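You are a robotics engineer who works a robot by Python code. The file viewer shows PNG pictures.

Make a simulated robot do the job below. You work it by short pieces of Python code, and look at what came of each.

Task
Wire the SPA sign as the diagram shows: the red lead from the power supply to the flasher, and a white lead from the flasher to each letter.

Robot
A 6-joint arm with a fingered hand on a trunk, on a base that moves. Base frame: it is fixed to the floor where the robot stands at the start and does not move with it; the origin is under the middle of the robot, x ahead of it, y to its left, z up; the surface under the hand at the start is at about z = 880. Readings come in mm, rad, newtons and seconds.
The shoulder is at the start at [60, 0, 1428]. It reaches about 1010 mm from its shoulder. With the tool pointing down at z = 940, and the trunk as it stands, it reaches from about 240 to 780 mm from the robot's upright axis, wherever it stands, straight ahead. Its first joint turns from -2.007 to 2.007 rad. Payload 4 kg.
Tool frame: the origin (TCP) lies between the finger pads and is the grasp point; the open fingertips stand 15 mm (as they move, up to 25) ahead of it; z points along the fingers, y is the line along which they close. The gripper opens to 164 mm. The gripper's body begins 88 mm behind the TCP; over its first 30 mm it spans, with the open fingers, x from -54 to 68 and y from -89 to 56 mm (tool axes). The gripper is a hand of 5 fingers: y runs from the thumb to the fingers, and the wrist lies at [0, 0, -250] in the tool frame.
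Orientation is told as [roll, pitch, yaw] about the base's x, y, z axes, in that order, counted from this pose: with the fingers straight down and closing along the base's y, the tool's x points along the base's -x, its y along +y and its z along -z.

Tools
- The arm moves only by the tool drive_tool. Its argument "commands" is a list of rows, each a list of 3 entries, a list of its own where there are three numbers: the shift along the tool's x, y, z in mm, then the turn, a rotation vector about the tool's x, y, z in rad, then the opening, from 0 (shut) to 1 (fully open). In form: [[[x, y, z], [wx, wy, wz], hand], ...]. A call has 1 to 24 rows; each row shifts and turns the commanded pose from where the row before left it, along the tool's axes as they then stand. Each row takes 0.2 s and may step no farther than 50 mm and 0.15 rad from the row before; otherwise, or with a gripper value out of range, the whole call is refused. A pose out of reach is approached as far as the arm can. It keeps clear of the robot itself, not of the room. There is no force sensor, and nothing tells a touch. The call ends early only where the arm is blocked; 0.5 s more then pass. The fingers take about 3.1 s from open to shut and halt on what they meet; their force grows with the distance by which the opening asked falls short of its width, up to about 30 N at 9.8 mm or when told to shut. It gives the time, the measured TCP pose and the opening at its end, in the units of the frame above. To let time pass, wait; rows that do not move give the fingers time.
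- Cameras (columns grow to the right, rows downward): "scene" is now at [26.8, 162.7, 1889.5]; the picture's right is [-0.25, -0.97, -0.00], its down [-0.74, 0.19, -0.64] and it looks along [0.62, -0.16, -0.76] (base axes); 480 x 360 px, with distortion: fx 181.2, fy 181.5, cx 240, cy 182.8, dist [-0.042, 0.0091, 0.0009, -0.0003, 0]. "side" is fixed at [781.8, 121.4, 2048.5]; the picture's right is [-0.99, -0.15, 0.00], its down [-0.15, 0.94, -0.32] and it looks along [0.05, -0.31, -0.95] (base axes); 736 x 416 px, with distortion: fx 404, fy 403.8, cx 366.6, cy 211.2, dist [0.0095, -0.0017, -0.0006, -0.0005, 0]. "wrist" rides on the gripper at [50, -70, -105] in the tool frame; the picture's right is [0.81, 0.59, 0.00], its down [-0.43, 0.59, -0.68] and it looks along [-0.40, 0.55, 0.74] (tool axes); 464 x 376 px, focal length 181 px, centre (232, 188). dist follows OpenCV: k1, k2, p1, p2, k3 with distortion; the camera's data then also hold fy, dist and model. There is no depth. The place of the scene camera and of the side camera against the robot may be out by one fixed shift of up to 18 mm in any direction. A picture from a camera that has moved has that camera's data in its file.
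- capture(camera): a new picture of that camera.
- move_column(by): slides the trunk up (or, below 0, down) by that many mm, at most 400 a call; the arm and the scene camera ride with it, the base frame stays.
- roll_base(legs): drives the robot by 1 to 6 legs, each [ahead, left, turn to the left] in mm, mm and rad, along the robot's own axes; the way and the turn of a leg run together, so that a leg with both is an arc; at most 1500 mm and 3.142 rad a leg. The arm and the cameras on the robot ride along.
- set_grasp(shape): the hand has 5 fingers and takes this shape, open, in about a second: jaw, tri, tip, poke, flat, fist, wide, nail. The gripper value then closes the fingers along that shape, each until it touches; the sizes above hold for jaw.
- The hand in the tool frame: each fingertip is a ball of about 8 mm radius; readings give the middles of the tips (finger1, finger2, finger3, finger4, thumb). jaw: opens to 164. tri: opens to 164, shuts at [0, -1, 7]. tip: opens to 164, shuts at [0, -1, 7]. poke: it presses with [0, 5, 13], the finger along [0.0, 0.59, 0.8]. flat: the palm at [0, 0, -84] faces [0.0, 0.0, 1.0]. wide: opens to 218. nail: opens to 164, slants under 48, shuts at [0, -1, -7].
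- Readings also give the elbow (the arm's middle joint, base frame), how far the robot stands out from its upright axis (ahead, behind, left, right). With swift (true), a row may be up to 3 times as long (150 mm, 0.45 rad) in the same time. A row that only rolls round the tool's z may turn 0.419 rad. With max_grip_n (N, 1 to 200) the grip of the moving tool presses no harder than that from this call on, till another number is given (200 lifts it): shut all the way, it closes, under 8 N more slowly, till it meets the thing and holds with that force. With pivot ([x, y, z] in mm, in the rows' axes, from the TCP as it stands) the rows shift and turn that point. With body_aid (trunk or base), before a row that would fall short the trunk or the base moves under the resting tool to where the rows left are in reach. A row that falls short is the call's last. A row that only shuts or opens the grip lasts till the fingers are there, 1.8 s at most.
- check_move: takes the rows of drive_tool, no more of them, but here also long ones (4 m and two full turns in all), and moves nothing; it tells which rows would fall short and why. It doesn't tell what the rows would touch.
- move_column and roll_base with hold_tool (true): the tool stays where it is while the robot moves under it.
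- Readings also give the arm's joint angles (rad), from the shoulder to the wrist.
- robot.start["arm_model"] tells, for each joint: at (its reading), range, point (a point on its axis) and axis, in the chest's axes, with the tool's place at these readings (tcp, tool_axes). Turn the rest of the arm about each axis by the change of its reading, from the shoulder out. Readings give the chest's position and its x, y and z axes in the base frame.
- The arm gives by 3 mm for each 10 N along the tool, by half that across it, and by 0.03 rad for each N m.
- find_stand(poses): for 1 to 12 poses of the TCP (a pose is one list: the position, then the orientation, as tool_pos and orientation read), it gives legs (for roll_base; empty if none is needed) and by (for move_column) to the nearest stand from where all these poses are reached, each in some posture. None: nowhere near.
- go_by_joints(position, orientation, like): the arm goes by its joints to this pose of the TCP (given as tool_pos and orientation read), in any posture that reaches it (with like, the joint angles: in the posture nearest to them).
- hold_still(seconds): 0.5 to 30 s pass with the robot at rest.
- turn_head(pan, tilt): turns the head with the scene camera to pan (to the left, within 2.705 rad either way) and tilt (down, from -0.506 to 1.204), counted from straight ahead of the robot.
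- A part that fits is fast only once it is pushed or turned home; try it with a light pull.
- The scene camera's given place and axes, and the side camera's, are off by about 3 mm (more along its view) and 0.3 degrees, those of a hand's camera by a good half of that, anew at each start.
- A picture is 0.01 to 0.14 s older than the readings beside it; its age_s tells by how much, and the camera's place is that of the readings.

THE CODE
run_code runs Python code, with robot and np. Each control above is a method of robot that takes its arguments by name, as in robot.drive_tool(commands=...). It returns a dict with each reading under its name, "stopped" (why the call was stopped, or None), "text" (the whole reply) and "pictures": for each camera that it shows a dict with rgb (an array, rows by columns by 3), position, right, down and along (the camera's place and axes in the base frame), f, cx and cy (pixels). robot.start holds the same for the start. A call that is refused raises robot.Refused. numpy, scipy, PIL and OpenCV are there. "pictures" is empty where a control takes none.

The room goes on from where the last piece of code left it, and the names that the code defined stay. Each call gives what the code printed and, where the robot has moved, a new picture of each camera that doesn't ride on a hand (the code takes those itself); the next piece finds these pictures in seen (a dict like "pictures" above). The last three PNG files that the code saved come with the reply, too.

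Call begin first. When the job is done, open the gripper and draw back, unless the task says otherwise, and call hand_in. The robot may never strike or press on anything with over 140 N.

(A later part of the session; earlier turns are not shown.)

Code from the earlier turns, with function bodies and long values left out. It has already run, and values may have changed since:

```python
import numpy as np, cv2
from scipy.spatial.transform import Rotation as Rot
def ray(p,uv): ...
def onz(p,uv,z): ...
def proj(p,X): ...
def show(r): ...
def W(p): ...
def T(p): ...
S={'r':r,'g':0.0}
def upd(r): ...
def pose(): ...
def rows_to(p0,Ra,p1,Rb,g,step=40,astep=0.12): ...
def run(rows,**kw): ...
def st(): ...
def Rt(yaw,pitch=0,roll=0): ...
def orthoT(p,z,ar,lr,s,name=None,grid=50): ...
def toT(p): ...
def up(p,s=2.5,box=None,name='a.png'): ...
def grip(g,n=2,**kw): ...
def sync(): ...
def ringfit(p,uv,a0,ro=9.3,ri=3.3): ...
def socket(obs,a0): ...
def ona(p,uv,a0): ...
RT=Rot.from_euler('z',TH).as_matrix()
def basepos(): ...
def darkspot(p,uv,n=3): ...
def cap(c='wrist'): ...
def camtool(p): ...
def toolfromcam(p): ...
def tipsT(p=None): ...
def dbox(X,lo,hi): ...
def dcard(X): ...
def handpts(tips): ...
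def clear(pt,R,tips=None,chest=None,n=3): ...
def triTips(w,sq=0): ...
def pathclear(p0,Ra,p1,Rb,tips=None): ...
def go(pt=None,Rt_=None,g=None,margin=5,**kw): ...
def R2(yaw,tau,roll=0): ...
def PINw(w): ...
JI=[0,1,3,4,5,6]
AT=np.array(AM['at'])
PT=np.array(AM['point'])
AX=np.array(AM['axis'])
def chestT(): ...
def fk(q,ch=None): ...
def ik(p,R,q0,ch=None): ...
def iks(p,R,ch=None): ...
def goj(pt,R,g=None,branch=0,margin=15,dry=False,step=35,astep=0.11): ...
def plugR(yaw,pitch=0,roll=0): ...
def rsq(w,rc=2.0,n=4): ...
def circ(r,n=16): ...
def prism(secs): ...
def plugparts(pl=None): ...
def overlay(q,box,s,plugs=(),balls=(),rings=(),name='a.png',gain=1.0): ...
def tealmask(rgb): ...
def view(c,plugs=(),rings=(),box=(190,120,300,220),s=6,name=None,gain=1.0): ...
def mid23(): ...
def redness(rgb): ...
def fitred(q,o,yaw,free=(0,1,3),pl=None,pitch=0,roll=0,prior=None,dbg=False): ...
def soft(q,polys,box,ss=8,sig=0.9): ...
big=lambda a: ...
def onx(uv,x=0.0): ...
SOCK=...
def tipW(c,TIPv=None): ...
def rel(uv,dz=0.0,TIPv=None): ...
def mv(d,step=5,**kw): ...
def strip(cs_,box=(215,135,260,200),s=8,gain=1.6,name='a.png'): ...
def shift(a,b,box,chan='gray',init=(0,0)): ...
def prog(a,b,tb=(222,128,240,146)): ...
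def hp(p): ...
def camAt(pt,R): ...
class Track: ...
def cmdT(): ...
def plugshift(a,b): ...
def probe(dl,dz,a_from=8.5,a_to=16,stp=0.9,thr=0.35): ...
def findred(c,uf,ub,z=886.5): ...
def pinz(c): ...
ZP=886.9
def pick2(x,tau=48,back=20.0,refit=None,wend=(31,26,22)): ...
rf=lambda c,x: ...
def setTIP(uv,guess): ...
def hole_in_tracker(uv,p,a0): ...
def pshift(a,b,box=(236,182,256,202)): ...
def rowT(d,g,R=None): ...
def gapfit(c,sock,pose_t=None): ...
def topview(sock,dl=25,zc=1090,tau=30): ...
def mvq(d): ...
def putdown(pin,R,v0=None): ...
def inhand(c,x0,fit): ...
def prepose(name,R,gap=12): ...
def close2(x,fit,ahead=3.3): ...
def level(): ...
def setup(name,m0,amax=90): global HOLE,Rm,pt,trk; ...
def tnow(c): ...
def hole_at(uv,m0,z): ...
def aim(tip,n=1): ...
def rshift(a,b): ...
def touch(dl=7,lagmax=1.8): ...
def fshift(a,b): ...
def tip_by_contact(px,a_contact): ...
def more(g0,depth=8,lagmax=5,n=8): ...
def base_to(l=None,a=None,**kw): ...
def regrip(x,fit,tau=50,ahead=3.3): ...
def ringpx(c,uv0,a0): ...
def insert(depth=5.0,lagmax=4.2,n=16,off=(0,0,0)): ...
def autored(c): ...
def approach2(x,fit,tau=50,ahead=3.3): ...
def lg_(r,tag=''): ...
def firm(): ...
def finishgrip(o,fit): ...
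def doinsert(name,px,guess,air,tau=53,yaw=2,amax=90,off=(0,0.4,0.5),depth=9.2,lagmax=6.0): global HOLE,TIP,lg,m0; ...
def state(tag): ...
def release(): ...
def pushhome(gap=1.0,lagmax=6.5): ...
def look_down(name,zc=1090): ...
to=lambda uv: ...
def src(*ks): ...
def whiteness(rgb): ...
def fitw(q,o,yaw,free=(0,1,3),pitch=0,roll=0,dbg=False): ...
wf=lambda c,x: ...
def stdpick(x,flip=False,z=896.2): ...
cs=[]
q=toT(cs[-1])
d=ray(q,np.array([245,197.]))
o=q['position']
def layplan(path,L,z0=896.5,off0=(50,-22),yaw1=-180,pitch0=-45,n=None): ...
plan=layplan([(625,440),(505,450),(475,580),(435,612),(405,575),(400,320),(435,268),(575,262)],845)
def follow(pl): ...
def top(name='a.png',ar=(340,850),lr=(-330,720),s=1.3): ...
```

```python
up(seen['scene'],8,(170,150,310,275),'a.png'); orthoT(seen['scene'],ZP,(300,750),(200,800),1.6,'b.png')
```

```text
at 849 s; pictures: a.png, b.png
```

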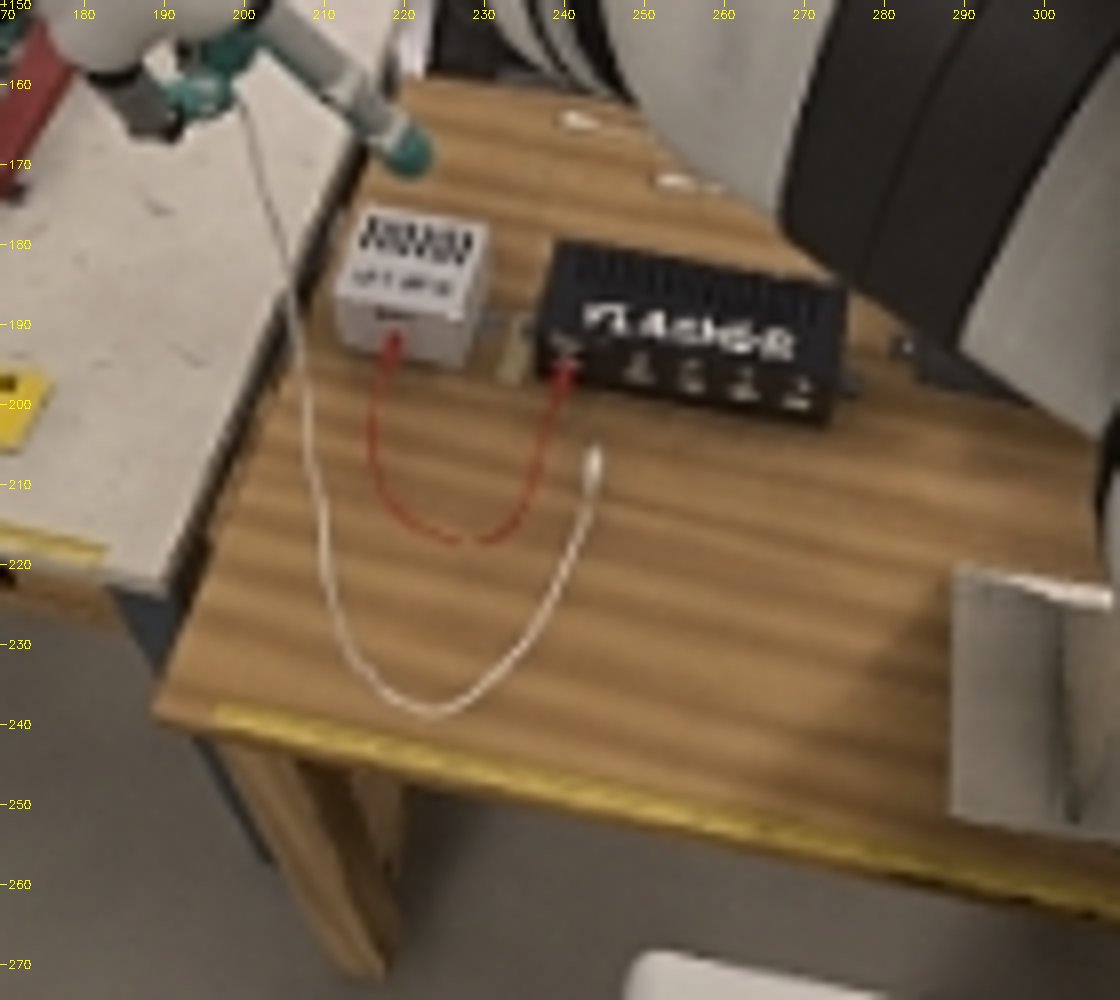

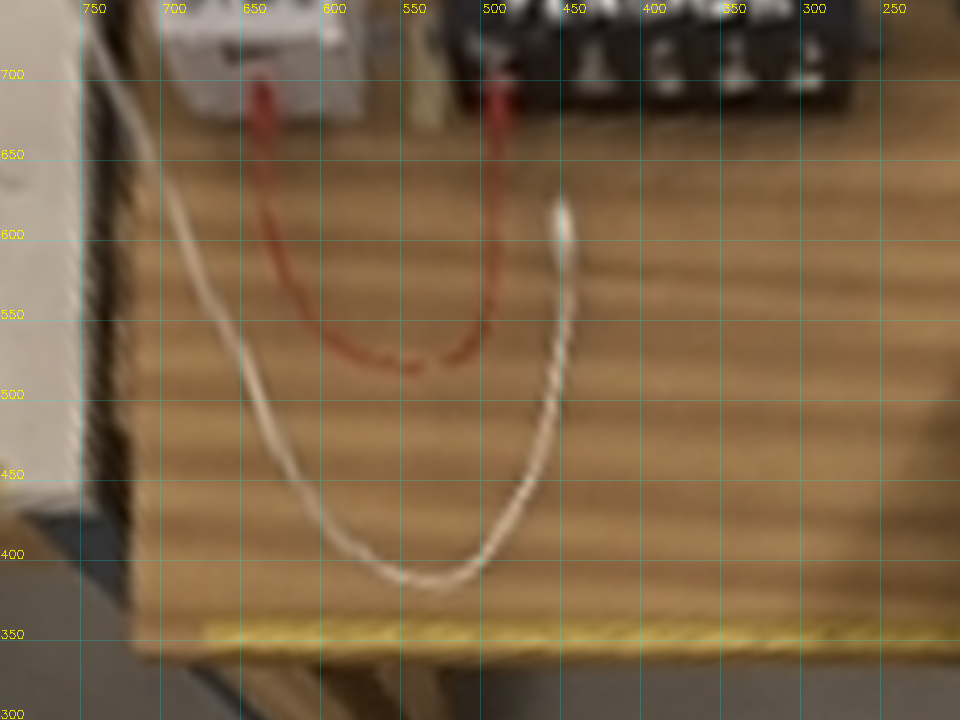

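```python
follow(plan[10:3:-1]); st()
wp=[([470,455,1630],-90,-38),([400,420,1500],-95,-24),([375,370,1370],-105,-14),([385,300,1230],-130,-4),([450,275,1110],-160,0),([540,255,1000],-185,0),([600,240,925],-188,0)]
plan2=[(np.array(p_,float),Rt(y_,pt_)) for p_,y_,pt_ in wp]
for p_,R_ in plan2: print(np.round(p_),iks(p_,R_)[0],clear(p_,R_,n=1))
follow(plan2[:3]); top('b.png'); orthoT(cap('scene'),ZP,(200,750),(150,750),1.6,'a.png')
```

```text
t 853.3 TCP(table) [ 485.1  467.8 1645. ] rpy(table,deg) [ 36.4  -0.2 -90.1] w 7.2 q [-0.852, -0.051, 0.0, 1.559, -0.499, 1.23, 0.932]
[ 470.  455. 1630.] (0.19, array([-0.865, -0.124,  0.   ,  1.682, -0.535,  1.173,  0.98 ])) [(488.0, 'card', 'f4tip')]
[ 400.  420. 1500.] (0.09, array([-0.841, -0.229,  0.   ,  2.024, -0.351,  1.085,  1.059])) [(366.1, 'card', 'f4tip')]
[ 375.  370. 1370.] (0.11, array([-0.707, -0.201,  0.   ,  2.297, -0.207,  0.868,  1.095])) [(253.8, 'card', 'f4tip')]
[ 385.  300. 1230.] (0.16, array([-0.449,  0.078,  0.   ,  2.41 , -0.052,  0.59 ,  1.196])) [(140.9, 'card', 'f3')]
[ 450.  275. 1110.] (0.37, array([-0.306,  0.526,  0.   ,  2.198,  0.005,  0.417,  1.53 ])) [(48.3, 'card', 'f3')]
[ 540.  255. 1000.] (0.73, array([-0.211,  0.922,  0.   ,  1.836,  0.005,  0.383,  1.871])) [(37.8, 'card', 'f3')]
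[600. 240. 925.] (0.98, array([-0.161,  1.186,  0.   ,  1.518,  0.005,  0.437,  1.874])) [(1.8, 'flasher', 'f1tip')]
at 859 s; pictures: scene, side, b.png, a.png
```

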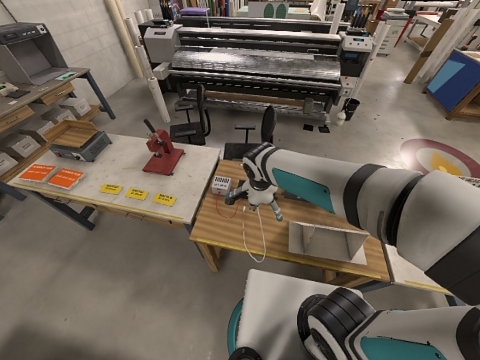

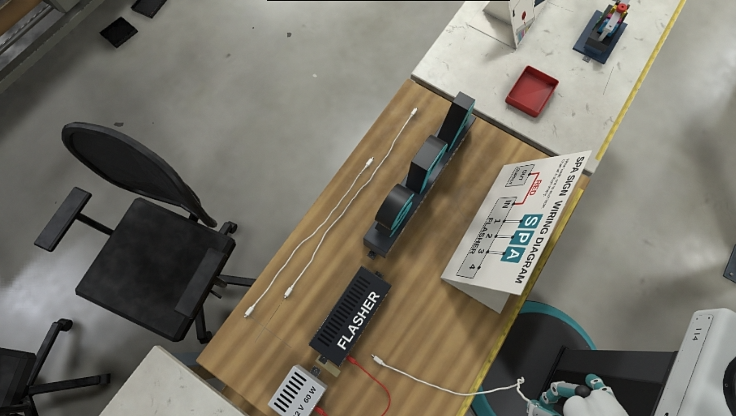

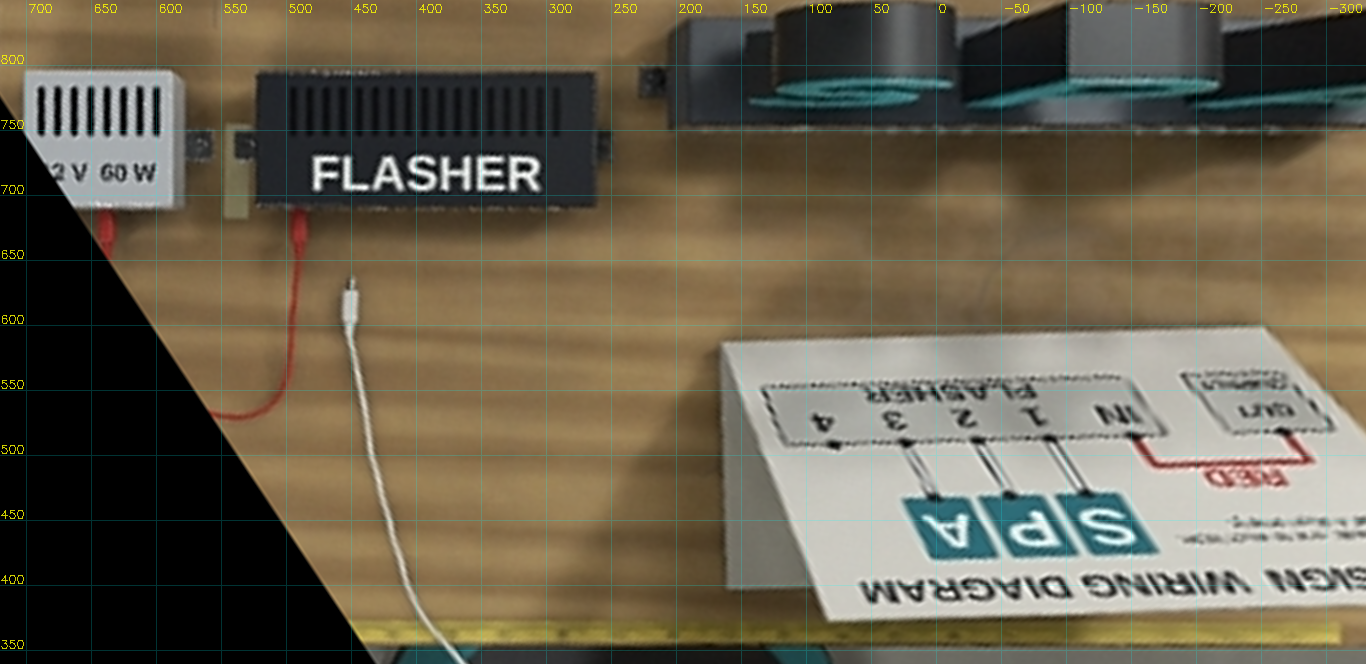

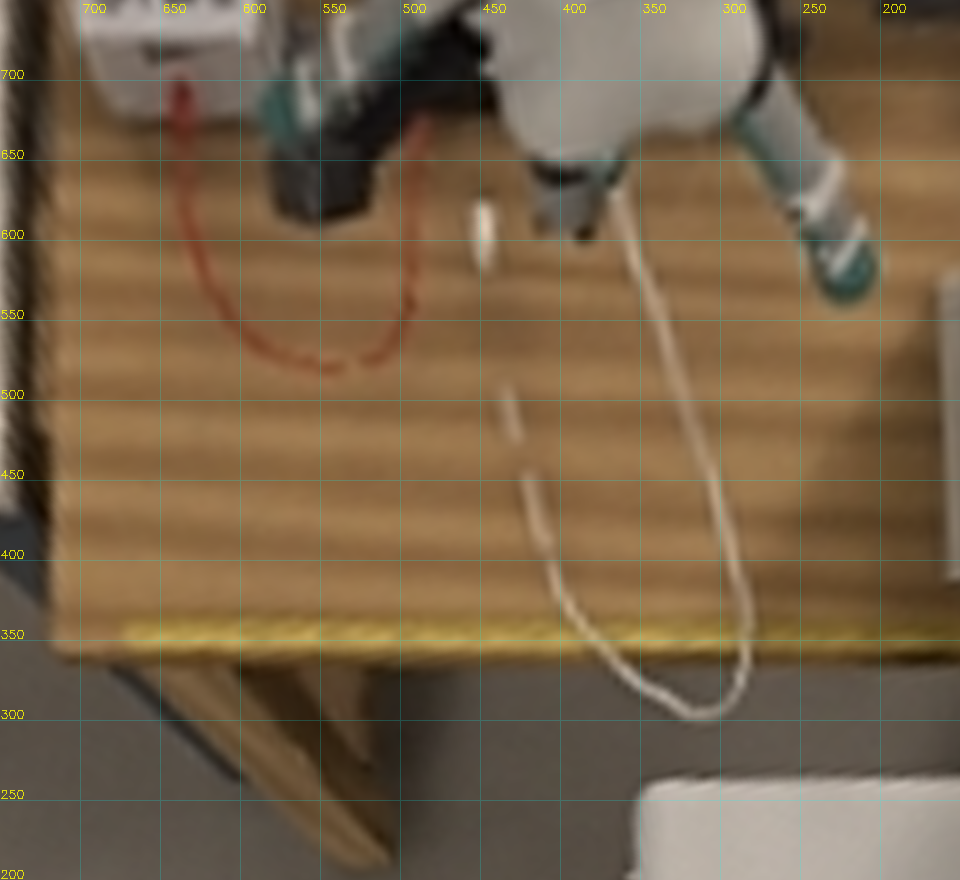

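```python
wp=[([420,300,1260],-125,-6),([500,285,1140],-150,0),([550,295,1030],-172,0),([556,308,960],-180,0),([555,312,912],-180,0)]
plan2=[(np.array(p_,float),Rt(y_,pt_)) for p_,y_,pt_ in wp]
for p_,R_ in plan2: print(np.round(p_),iks(p_,R_)[0],clear(p_,R_,n=1))
follow(plan2); st(); print(S['r']['fingertips']); k=cap(); strip([k],box=(130,100,330,260),s=5,gain=1.1); up(cap('scene'),7,(200,170,330,300),'b.png')
```

```text
[ 420.  300. 1260.] (0.24, array([-0.418,  0.069,  0.   ,  2.322, -0.068,  0.656,  1.087])) [(146.8, 'card', 'f4tip')]
[ 500.  285. 1140.] (0.52, array([-0.294,  0.536,  0.   ,  2.045,  0.003,  0.56 ,  1.345])) [(76.6, 'card', 'f3')]
[ 550.  295. 1030.] (0.77, array([-0.284,  0.878,  0.   ,  1.799,  0.004,  0.464,  1.718])) [(77.1, 'flasher', 'f1tip')]
[556. 308. 960.] (0.89, array([-0.305,  1.062,  0.   ,  1.676,  0.004,  0.404,  1.878])) [(23.6, 'flasher', 'f1tip')]
[555. 312. 912.] (0.97, array([-0.313,  1.183,  0.   ,  1.593,  0.005,  0.365,  1.885])) [(16.8, 'table', 'Ttip')]
t 865.9 TCP(table) [556.6 312.7 912.5] rpy(table,deg) [ -0.3   0.1 180. ] w 7.5 q [-0.314, 1.175, 0.0, 1.602, 0.016, 0.361, 1.876]
[[98.6, -32.2, 1.0], [8.0, 10.0, 5.6], [-1.8, 1.4, 1.9], [-89.0, -28.6, 6.1], [-0.4, -11.2, 6.2]]
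at 866 s; pictures: scene, side, a.png, b.png
```

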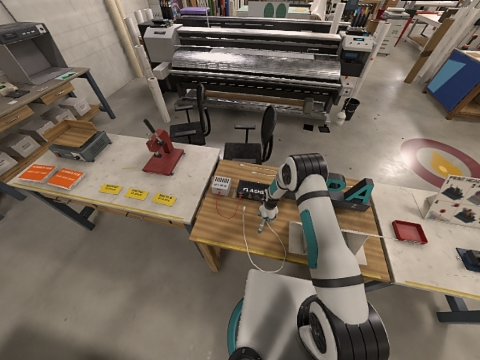

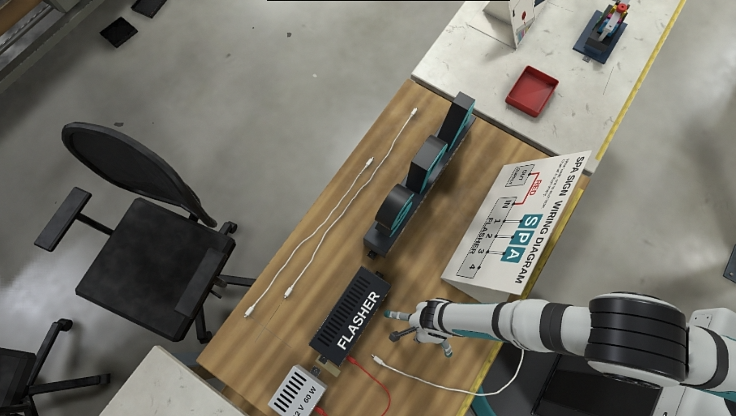

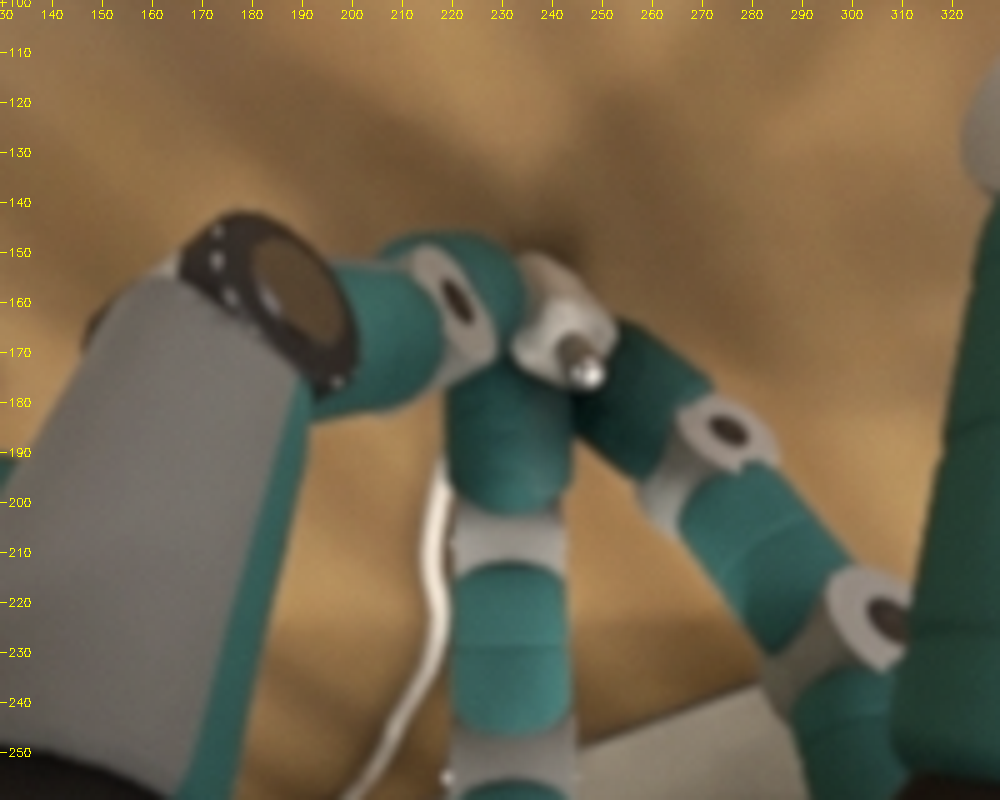

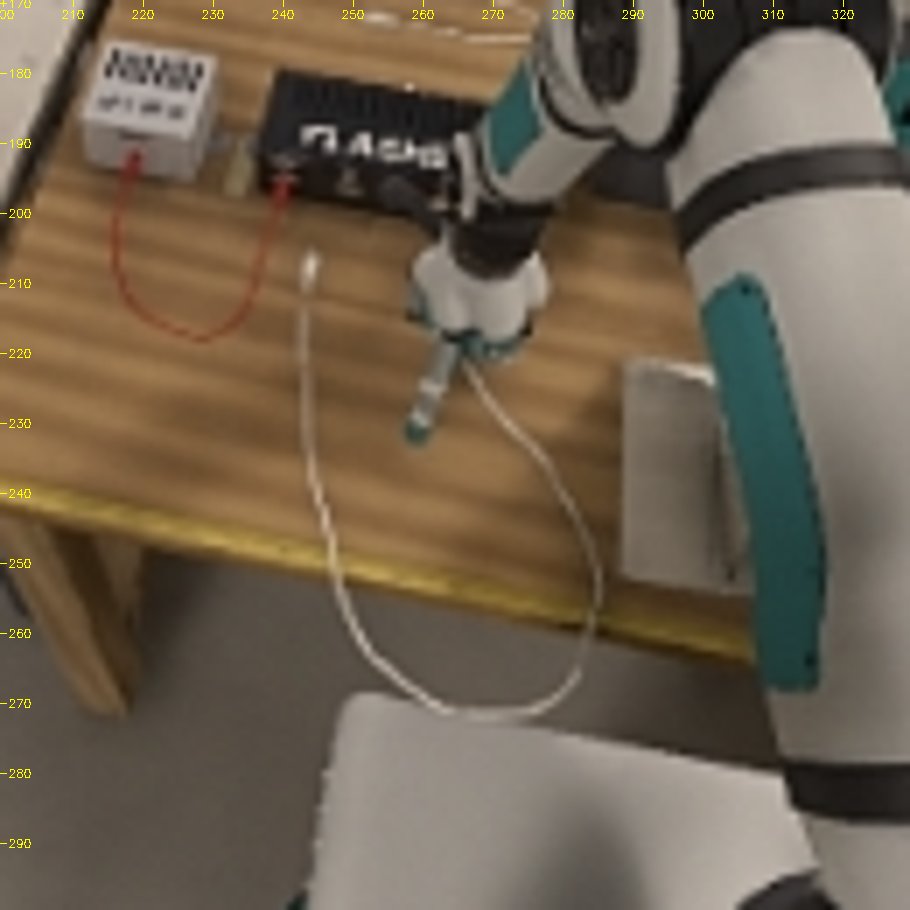

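```python
mv([2,0,-5],step=3); k0=cap(); grip(18/164,2); k1=cap(); grip(32/164,2); upd(robot.hold_still(seconds=1.5)); k2=cap(); mv([0,0,20],step=10); k3=cap()
strip([k0,k1,k2,k3],box=(190,110,290,230),s=3.5,gain=1.1) if False else strip([k0,k1,k2,k3],box=(190,110,290,230),s=4,gain=1.1); print(S['r']['fingertips'])
```

```text
DEVIATION [-1.1  1.4  4.4] 0.004 
[[113.0, -34.8, -11.0], [13.6, 18.7, 7.9], [-14.0, 19.2, 7.0], [-112.5, -37.6, -10.8], [0.2, -24.1, 7.0]]
at 872 s; pictures: scene, side, a.png
```

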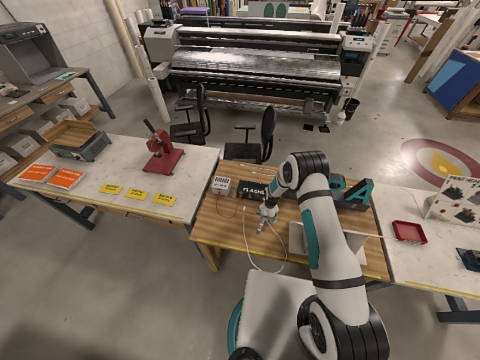

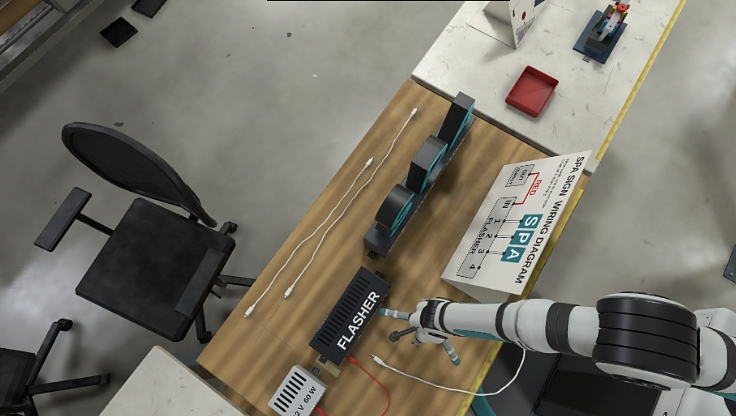

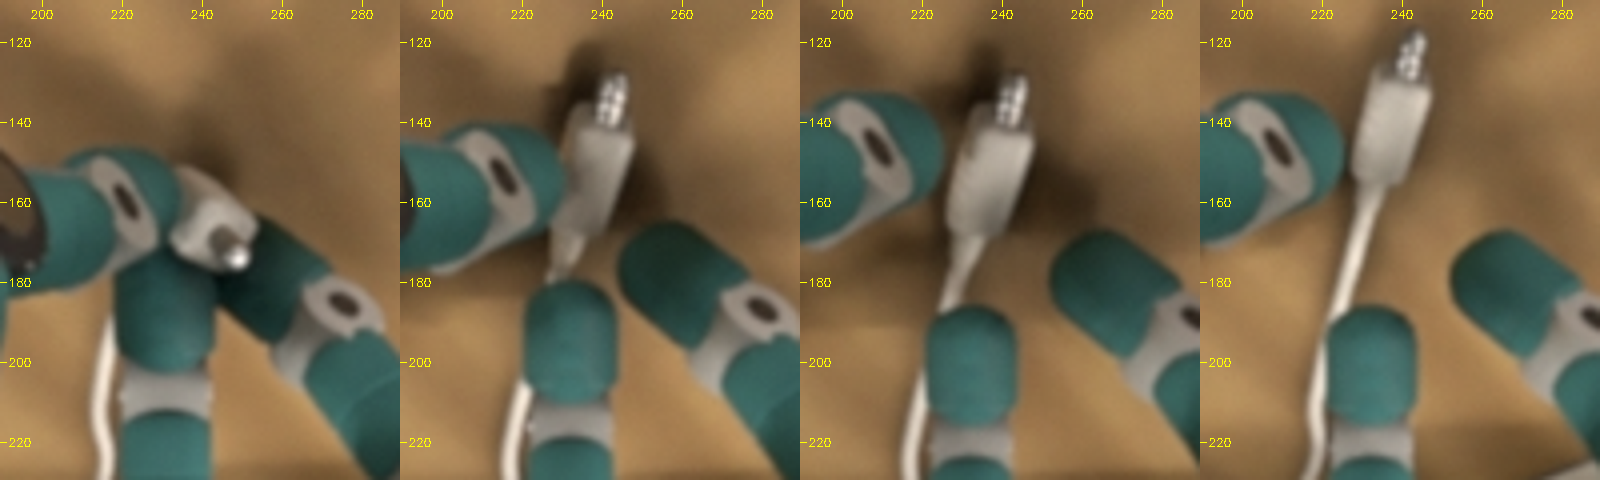

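```python
X=T(onz(k3,np.array([[240.5,129.],[233.5,155.]]),ZP)); d=X[0]-X[1]; x,e=fitw(toT(k3),X[0],np.degrees(np.arctan2(d[1],d[0]))); print(np.round(x,1),e)
view(k3,[(x[:3],plugR(*x[3:]))],box=(210,110,270,180),s=10,name='a.png')
for tau in (33,45):
    R=R2(x[3],tau); pin=x[:3]-plugR(x[3])[:,0]*21.7; pin[2]=889; print(tau,clear(pin-R@PINw(32),R,triTips(32)))
xH=x
# letter insertion: clearances and reach
for tau in (42,44,46,48,50):
    R=R2(0,tau); TIPg=np.array([0,12,6.6])+31.7*(R.T@np.array([1,0,0.]))
    print(tau,np.round(TIPg,1),[clear(SOCK['A']+[g_,0,0]-R@TIPg,R,[[112,-36,-10],[11,12,6.6],[-11,12,6.6],[-112,-36,-10],[0,-14.5,6.5]],chest=(0,20,1428),n=2) for g_ in (-15,6.5,9.5)])
```

```text
[574.1 324.  886.9  40.4   0.    0. ] 13.635798381140635
33 [(-0.2, 'table', 'f2tip'), (8.0, 'card', 'wrist'), (24.8, 'flasher', 'f1tip')]
45 [(-20.6, 'card', 'wrist'), (-0.1, 'table', 'f2tip'), (34.7, 'flasher', 'f1tip')]
42 [ -0.  -11.6  27.8] [[(8.6, 'card', 'wrist'), (14.5, 'signbase', 'f4tip')], [(-3.1, 'signbase', 'T'), (9.3, 'letters', 'f4tip')], [(-6.1, 'signbase', 'T'), (6.3, 'letters', 'f4tip')]]
44 [ -0.  -10.8  28.6] [[(-0.2, 'card', 'wrist'), (16.3, 'signbase', 'f4tip')], [(-2.1, 'signbase', 'Ttip'), (10.9, 'letters', 'f4tip')], [(-5.1, 'signbase', 'Ttip'), (7.9, 'letters', 'f4tip')]]
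46 [ -0.  -10.   29.4] [[(-8.9, 'card', 'wrist'), (18.0, 'signbase', 'f4tip')], [(-1.4, 'signbase', 'Ttip'), (10.0, 'card', 'wrist')], [(-4.4, 'signbase', 'Ttip'), (9.5, 'letters', 'f4tip')]]
48 [-0.  -9.2 30.2] [[(-17.5, 'card', 'wrist'), (19.8, 'signbase', 'f4tip')], [(-0.8, 'signbase', 'Ttip'), (1.4, 'card', 'wrist')], [(-3.8, 'signbase', 'Ttip'), (4.0, 'card', 'wrist')]]
50 [-0.  -8.4 30.9] [[(-26.1, 'card', 'wrist'), (21.4, 'signbase', 'Ttip')], [(-7.2, 'card', 'wrist'), (-0.1, 'signbase', 'Ttip')], [(-4.5, 'card', 'wrist'), (-3.1, 'signbase', 'Ttip')]]
at 872 s; pictures: a.png
```

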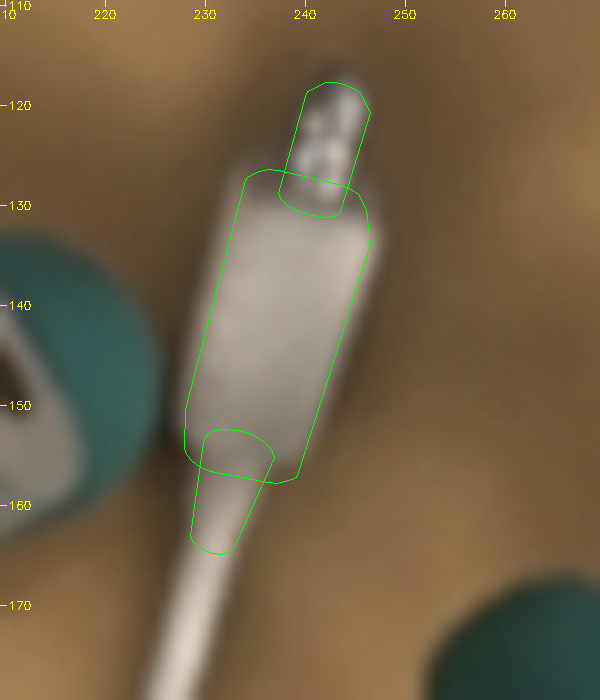

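```python
def armpts(q,ch):
    c,CA=ch; out={}
    for name,j0,P_ in (('elbow',3,PT[3]),('wrist',5,PT[5]),('ax5',5,PT[5]+AX[5]/np.linalg.norm(AX[5]))):
        p=np.array(P_,float)
        for j in JI[::-1]:
            if j>=j0: continue
            M=Rot.from_rotvec(AX[j]/np.linalg.norm(AX[j])*(q[j]-AT[j])).as_matrix(); p=PT[j]+M@(p-PT[j])
        out[name]=c+CA@p
    out['ax5']=out['ax5']-out['wrist']; return out
def cardgap(pt,R,q,ch):
    A=armpts(q,ch); w=pt+R@[0,0,-250]; ax=A['ax5']; e1=np.cross(ax,[0,0,1.]); e1/=np.linalg.norm(e1); e2=np.cross(ax,e1); cc=circ(38,24)
    X=np.vstack([w+s*40*ax+cc[:,:1]*e1+cc[:,1:]*e2 for s in (-1,1)]); g1=dcard(X).min()
    g2=(dcard(np.array([pt+R@[0,0,z] for z in (-180,-200,-220,-235)]))-41).min()
    F=np.array([w+(A['elbow']-w)*t for t in np.linspace(.1,1,10)]); g3=(dcard(F)-np.linspace(42,62,10)).min()
    return np.round([g1,g2,g3],1)
tau=45; R=R2(0,tau); TIPg=np.array([0,12,6.6])+33*(R.T@np.array([1,0,0.])); pt_=SOCK['A']+[-12,0,0]-R@TIPg
for ba in (0,100):
  for off in (-200,-150,-100,-60,60,100,150,200,300):
    ch=(np.array([ba,-217+off,1428.]),np.eye(3)); s_=iks(pt_,R,ch)
    print(ba,off,[(m,q[4:].round(2).tolist()) for m,q in s_],cardgap(pt_,R,s_[0][1],ch))
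```

```text
0 -200 [(0.31, [-2.55, 0.52, -0.23]), (0.09, [0.59, -0.52, 2.91])] [ 3.  12.2 12.2]
0 -150 [(0.15, [-2.71, 0.55, -0.15]), (0.01, [0.43, -0.55, 2.99])] [ 5.7 12.2 13.4]
0 -100 [(-0.0, [-2.86, 0.57, -0.08]), (-0.05, [0.28, -0.57, 3.06])] [ 7.8 12.2 14.4]
0 -60 [(-0.12, [-2.98, 0.58, -0.05]), (-0.09, [0.16, -0.58, 3.1])] [ 9.2 12.2 14.9]
0 60 [(-0.11, [2.98, 0.58, 0.05]), (-0.09, [-0.17, -0.58, -3.09])] [ 9.1 12.2 14.9]
0 100 [(0.0, [2.86, 0.57, 0.09]), (-0.05, [-0.28, -0.57, -3.05])] [ 7.7 12.2 14.4]
0 150 [(0.15, [2.71, 0.55, 0.15]), (0.01, [-0.43, -0.55, -2.99])] [ 5.6 12.2 13.4]
0 200 [(0.32, [2.55, 0.52, 0.24]), (0.1, [-0.6, -0.52, -2.9])] [ 3.  12.2 12.2]
0 300 [(0.71, [2.15, 0.48, 0.5]), (0.36, [-0.99, -0.48, -2.64])] [-3.  12.2  8.7]
100 -200 [(0.26, [-2.6, 0.72, -0.06]), (-0.08, [0.54, -0.72, 3.08])] [ 8.8 12.2 20.5]
100 -150 [(0.12, [-2.74, 0.76, -0.01]), (-0.13, [0.4, -0.76, 3.13])] [10.4 12.2 22.1]
100 -100 [(-0.02, [-2.88, 0.8, 0.0]), (-0.13, [0.26, -0.8, -3.14])] [10.8 12.2 23.3]
100 -60 [(-0.12, [-2.98, 0.82, 0.01]), (-0.13, [0.16, -0.82, -3.13])] [10.7 12.2 24. ]
100 60 [(-0.12, [2.98, 0.82, -0.01]), (-0.13, [-0.16, -0.82, 3.14])] [10.7 12.2 24. ]
100 100 [(-0.01, [2.88, 0.8, -0.0]), (-0.14, [-0.26, -0.8, 3.14])] [10.8 12.2 23.3]
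100 150 [(0.12, [2.74, 0.76, 0.02]), (-0.12, [-0.4, -0.76, -3.13])] [10.4 12.2 22.1]
100 200 [(0.26, [2.6, 0.72, 0.06]), (-0.08, [-0.54, -0.72, -3.08])] [ 8.8 12.2 20.5]
100 300 [(0.59, [2.28, 0.63, 0.23]), (0.09, [-0.86, -0.63, -2.91])] [ 3.1 12.2 16.9]
at 872 s; pictures: none, as the robot has not moved
```

```python
k=stdpick(xH); st()
c_=T(S['cp']); go([c_[0],c_[1],915],Rt(-180),step=10); go([560,322,905],Rt(-182),step=6); k0=cap(); go([560,322,897],Rt(-182),step=4,margin=None); grip(18/164,2); grip(32/164,2); upd(robot.hold_still(seconds=1)); mv([0,0,25],step=10); k3=cap()
strip([k,k0,k3],box=(190,110,290,230),s=4,gain=1.1)
upd(robot.turn_head(pan=-0.6,tilt=1.1)); sc=cap('scene'); orthoT(sc,0,(-500,900),(-1100,500),0.7,'b.png',100); upd(robot.turn_head(pan=0.2,tilt=0.9));
```

```text
fit [575.  321.8 886.9  35.3   0.    0. ] corr [ -0.1  -1.5 -21.3]
t 875.9 TCP(table) [564.3 315.3 895.6] rpy(table,deg) [  -0.    -0.3 -139.5] w 30.7 q [-0.318, 1.23, 0.0, 1.534, -0.003, 0.379, 1.189]
9.6 [[106.6, -34.2, -4.6], [6.3, 11.4, 6.9], [-7.7, 10.9, 6.0], [-107.0, -34.3, -6.3], [0.0, -11.9, 6.9]]
9.1 [[88.8, -29.5, 5.6], [7.2, 10.1, 7.0], [-7.7, 10.9, 6.0], [-87.9, -29.3, 5.9], [0.0, -11.9, 6.9]]
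t 879.5 TCP(table) [563.6 315.8 920.6] rpy(table,deg) [  -0.    -0.3 -139.5] w 9.1 q [-0.318, 1.168, 0.0, 1.583, -0.003, 0.393, 1.189]
at 891 s; pictures: scene, side, a.png, b.png
```

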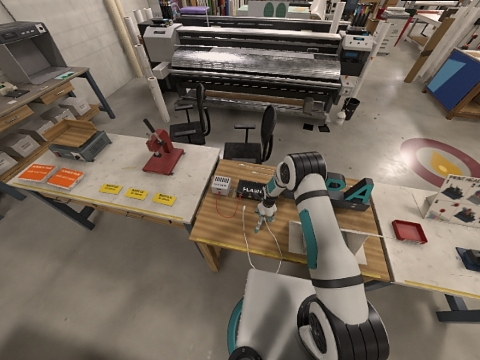

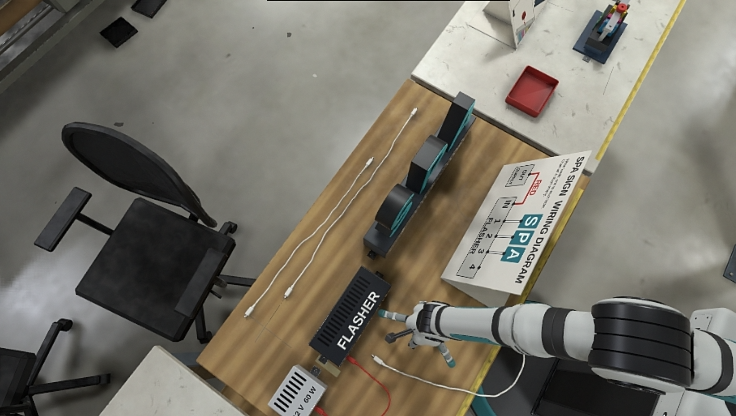

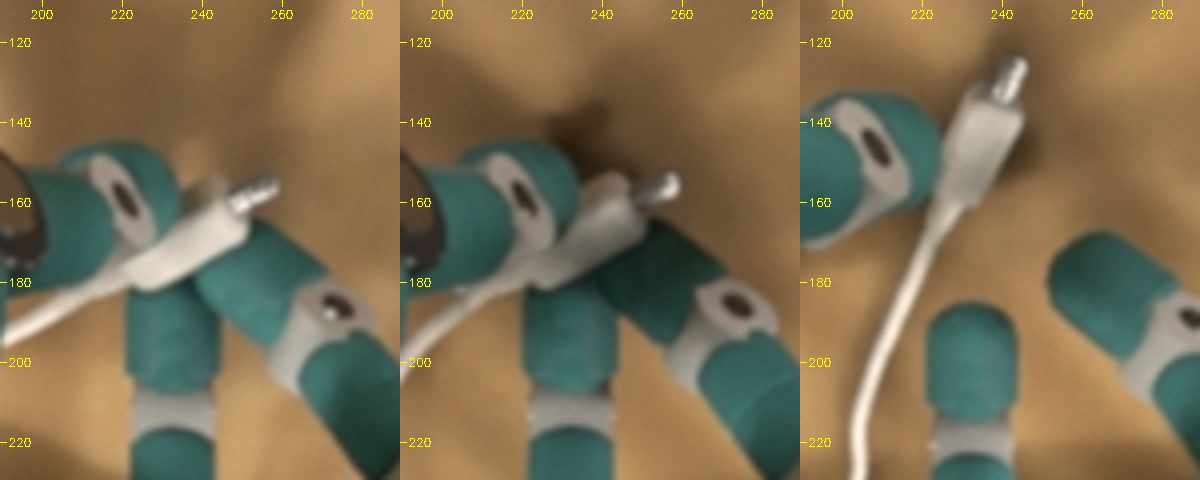

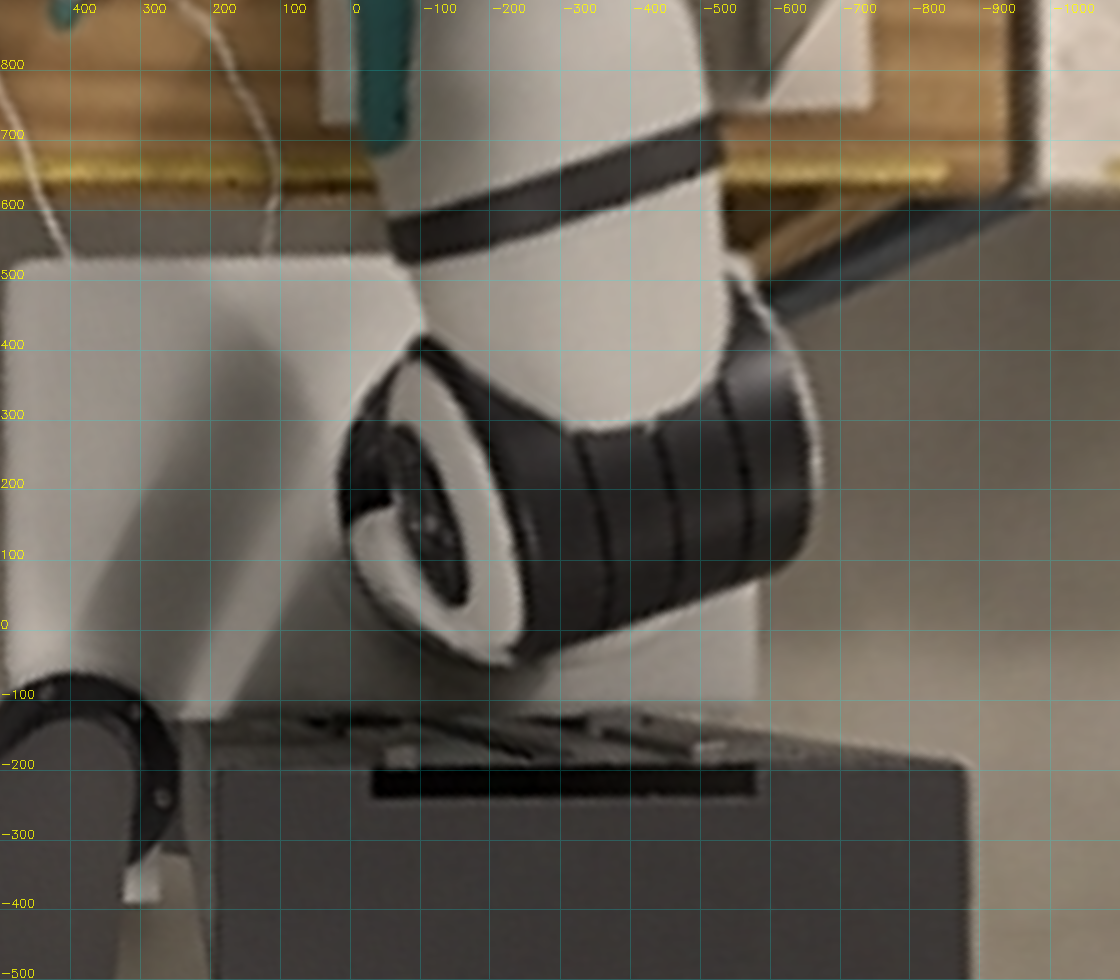

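```python
X=T(onz(k3,np.array([[240.5,135.],[231,161.]]),ZP)); d=X[0]-X[1]; x,e=fitw(toT(k3),X[0],np.degrees(np.arctan2(d[1],d[0]))); print(np.round(x,1),e); xH=x
mv([-15,0,60],step=20); go([545,335,1120],Rt(-180)); base_to(l=470,a=0,hold_tool=True)
R=R2(x[3],33); pin=x[:3]-plugR(x[3])[:,0]*21.7; pin[2]=889
print(iks(pin-R@PINw(32),R),clear(pin-R@PINw(32),R,triTips(32)))
R_=R2(0,43); print(iks(np.array([610,255,889])-R_@PINw(32),R_),clear(np.array([610,255,889])-R_@PINw(32),R_,triTips(32)))
goj(pin+[0,0,200]-R@PINw(38),R,dry=True);
```

```text
[573.4 333.5 886.9  28.8   0.    0. ] 10.297097465884718
chest(table) [  -1.5  466.5 1428.9] heading 0.4
t 900.0 TCP(table) [ 546.4  332.9 1120.6] rpy(table,deg) [  -0.3    0.1 -179.9] w 31.2 q [0.276, 0.658, 0.0, 1.888, 0.009, 0.593, 1.292]
[(0.79, array([0.49 , 1.231, 0.   , 1.775, 1.959, 0.513, 0.232])), (0.09, array([ 0.49 ,  1.231,  0.   ,  1.775, -1.183, -0.513, -2.91 ]))] [(-0.2, 'table', 'f2tip'), (41.7, 'card', 'wrist'), (42.9, 'flasher', 'f1tip')]
[(0.31, array([0.504, 1.303, 0.   , 1.698, 2.557, 0.631, 0.114])), (-0.03, array([ 0.504,  1.303,  0.   ,  1.698, -0.585, -0.631, -3.027]))] [(-0.1, 'table', 'f2tip'), (29.5, 'card', 'palm'), (38.0, 'flasher', 'Ttip')]
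joint path 12 rows; least gap (99.9, 'card', 'palm') q [0.49 0.69 0.   2.07 1.51 0.47 0.74]
at 900 s; pictures: scene, side
```

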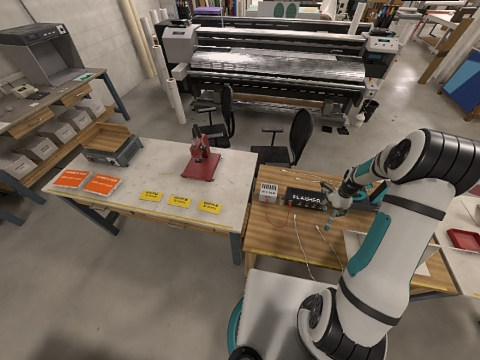

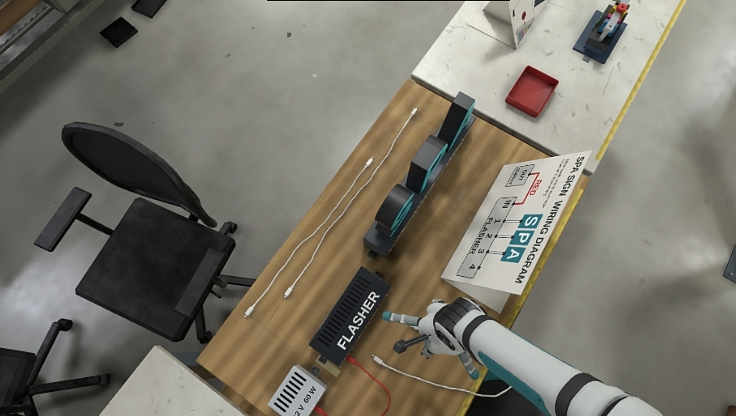

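```python
R=R2(xH[3],43); print(clear(pin-R@PINw(32),R,triTips(32)),iks(pin-R@PINw(32),R)[0])
goj(pin+[0,0,200]-R@PINw(38),R,38/164)
k_tab,o=approach2(xH,wf,tau=43); print(np.round(o['x'],1),k_tab['tips'].tolist())
view(k_tab,[(o['x'][:3],plugR(*o['x'][3:]))],box=(205,135,275,205),s=12,gain=1.2,name='a.png');
```

```text
[(-0.1, 'table', 'f2tip'), (26.2, 'card', 'wrist'), (51.1, 'flasher', 'f1tip')] (0.7, array([0.564, 1.288, 0.   , 1.776, 2.007, 0.717, 0.102]))
joint path 13 rows; least gap (82.9, 'card', 'palm') q [0.56 0.73 0.   2.11 1.75 0.65 0.44]
corr [1.4 0.5 0. ]
corr [0.  0.5 0. ]
tip [ 0.1 -6.5 30.4] rear [ 0.3 19.1  6.6] pinch ahead of rear 2.9 tip px [228.  150.5]
[577.4 333.5 886.9  31.1   0.    0. ] [[113.3, -36.8, -11.4], [12.3, 16.0, 7.0], [-13.6, 16.2, 8.2], [-113.1, -36.0, -10.9], [0.5, -18.4, 6.5]]
at 914 s; pictures: scene, side, a.png
```

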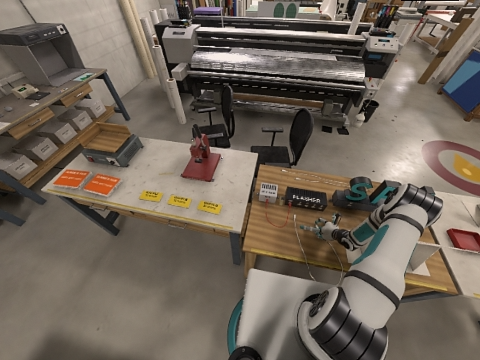

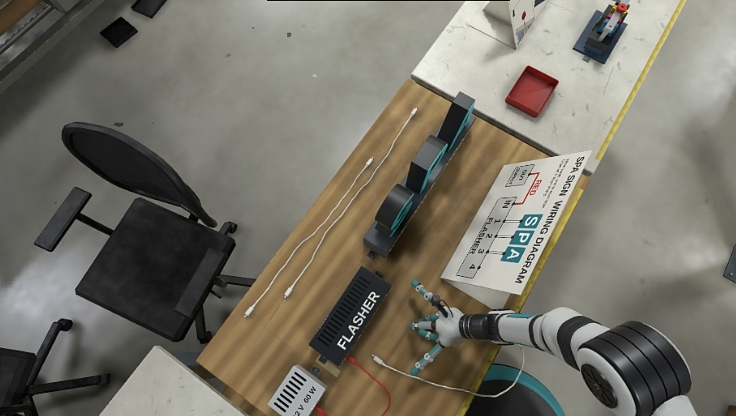

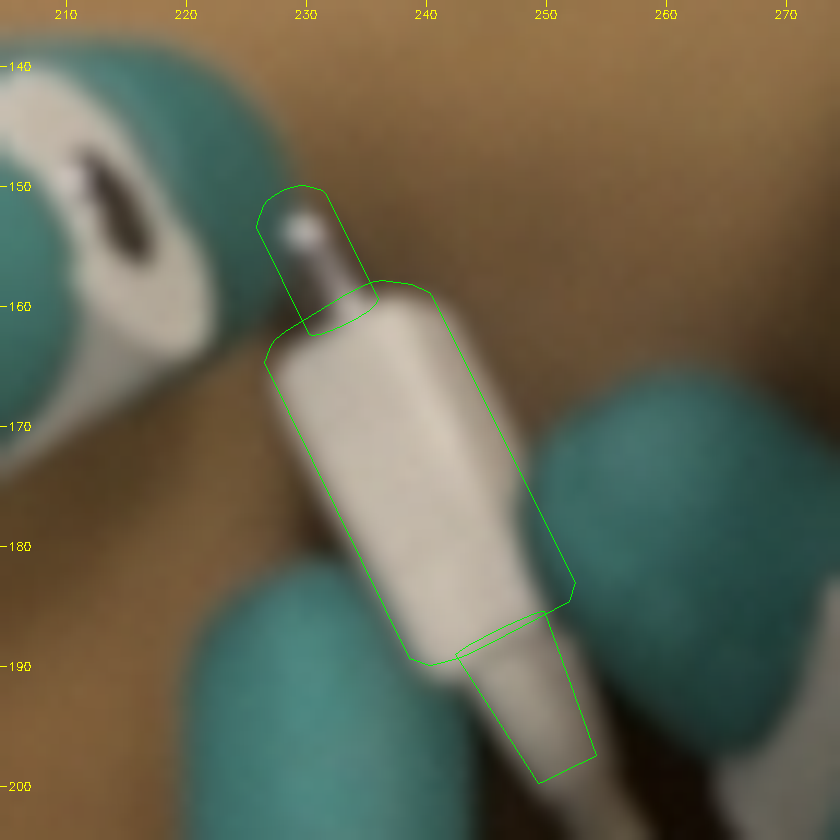

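```python
ls,oo,air=finishgrip(o,wf); print(air['tips'].tolist(), rshift(ls[3],air))
```

```text
16 t 918.7 w 16.3 sep 23.0 pinch y 13.2 z 7.2 T -16.2 f1 111
  13 t 921.5 w 13.3 sep 21.5 pinch y 12.2 z 6.9 T -14.8 f1 110
  end t 923.5 w 12.4 sep 21.5 pinch y 12.2 z 6.9 T -14.8 f1 112
[560.9 322.5 894.7] [112.1, -36.0, -10.3]
[559.7 323.7 892.7] [112.1, -36.0, -10.3]
[559.6 323.1 891.7] [112.1, -36.0, -10.3]
[559.7 322.3 889.5] [112.1, -36.0, -10.3]
tip [ -1.3 -11.5  32.1] rear [-0.  14.2  8.3] pinch ahead of rear 0.5 tip px [223.2 146.2]
[[112.1, -36.0, -10.3], [11.3, 11.5, 7.9], [-11.1, 12.3, 7.3], [-112.4, -36.8, -10.9], [-0.1, -14.8, 7.2]] [-0.37 -0.22]
at 928 s; pictures: scene, side, b.png
```

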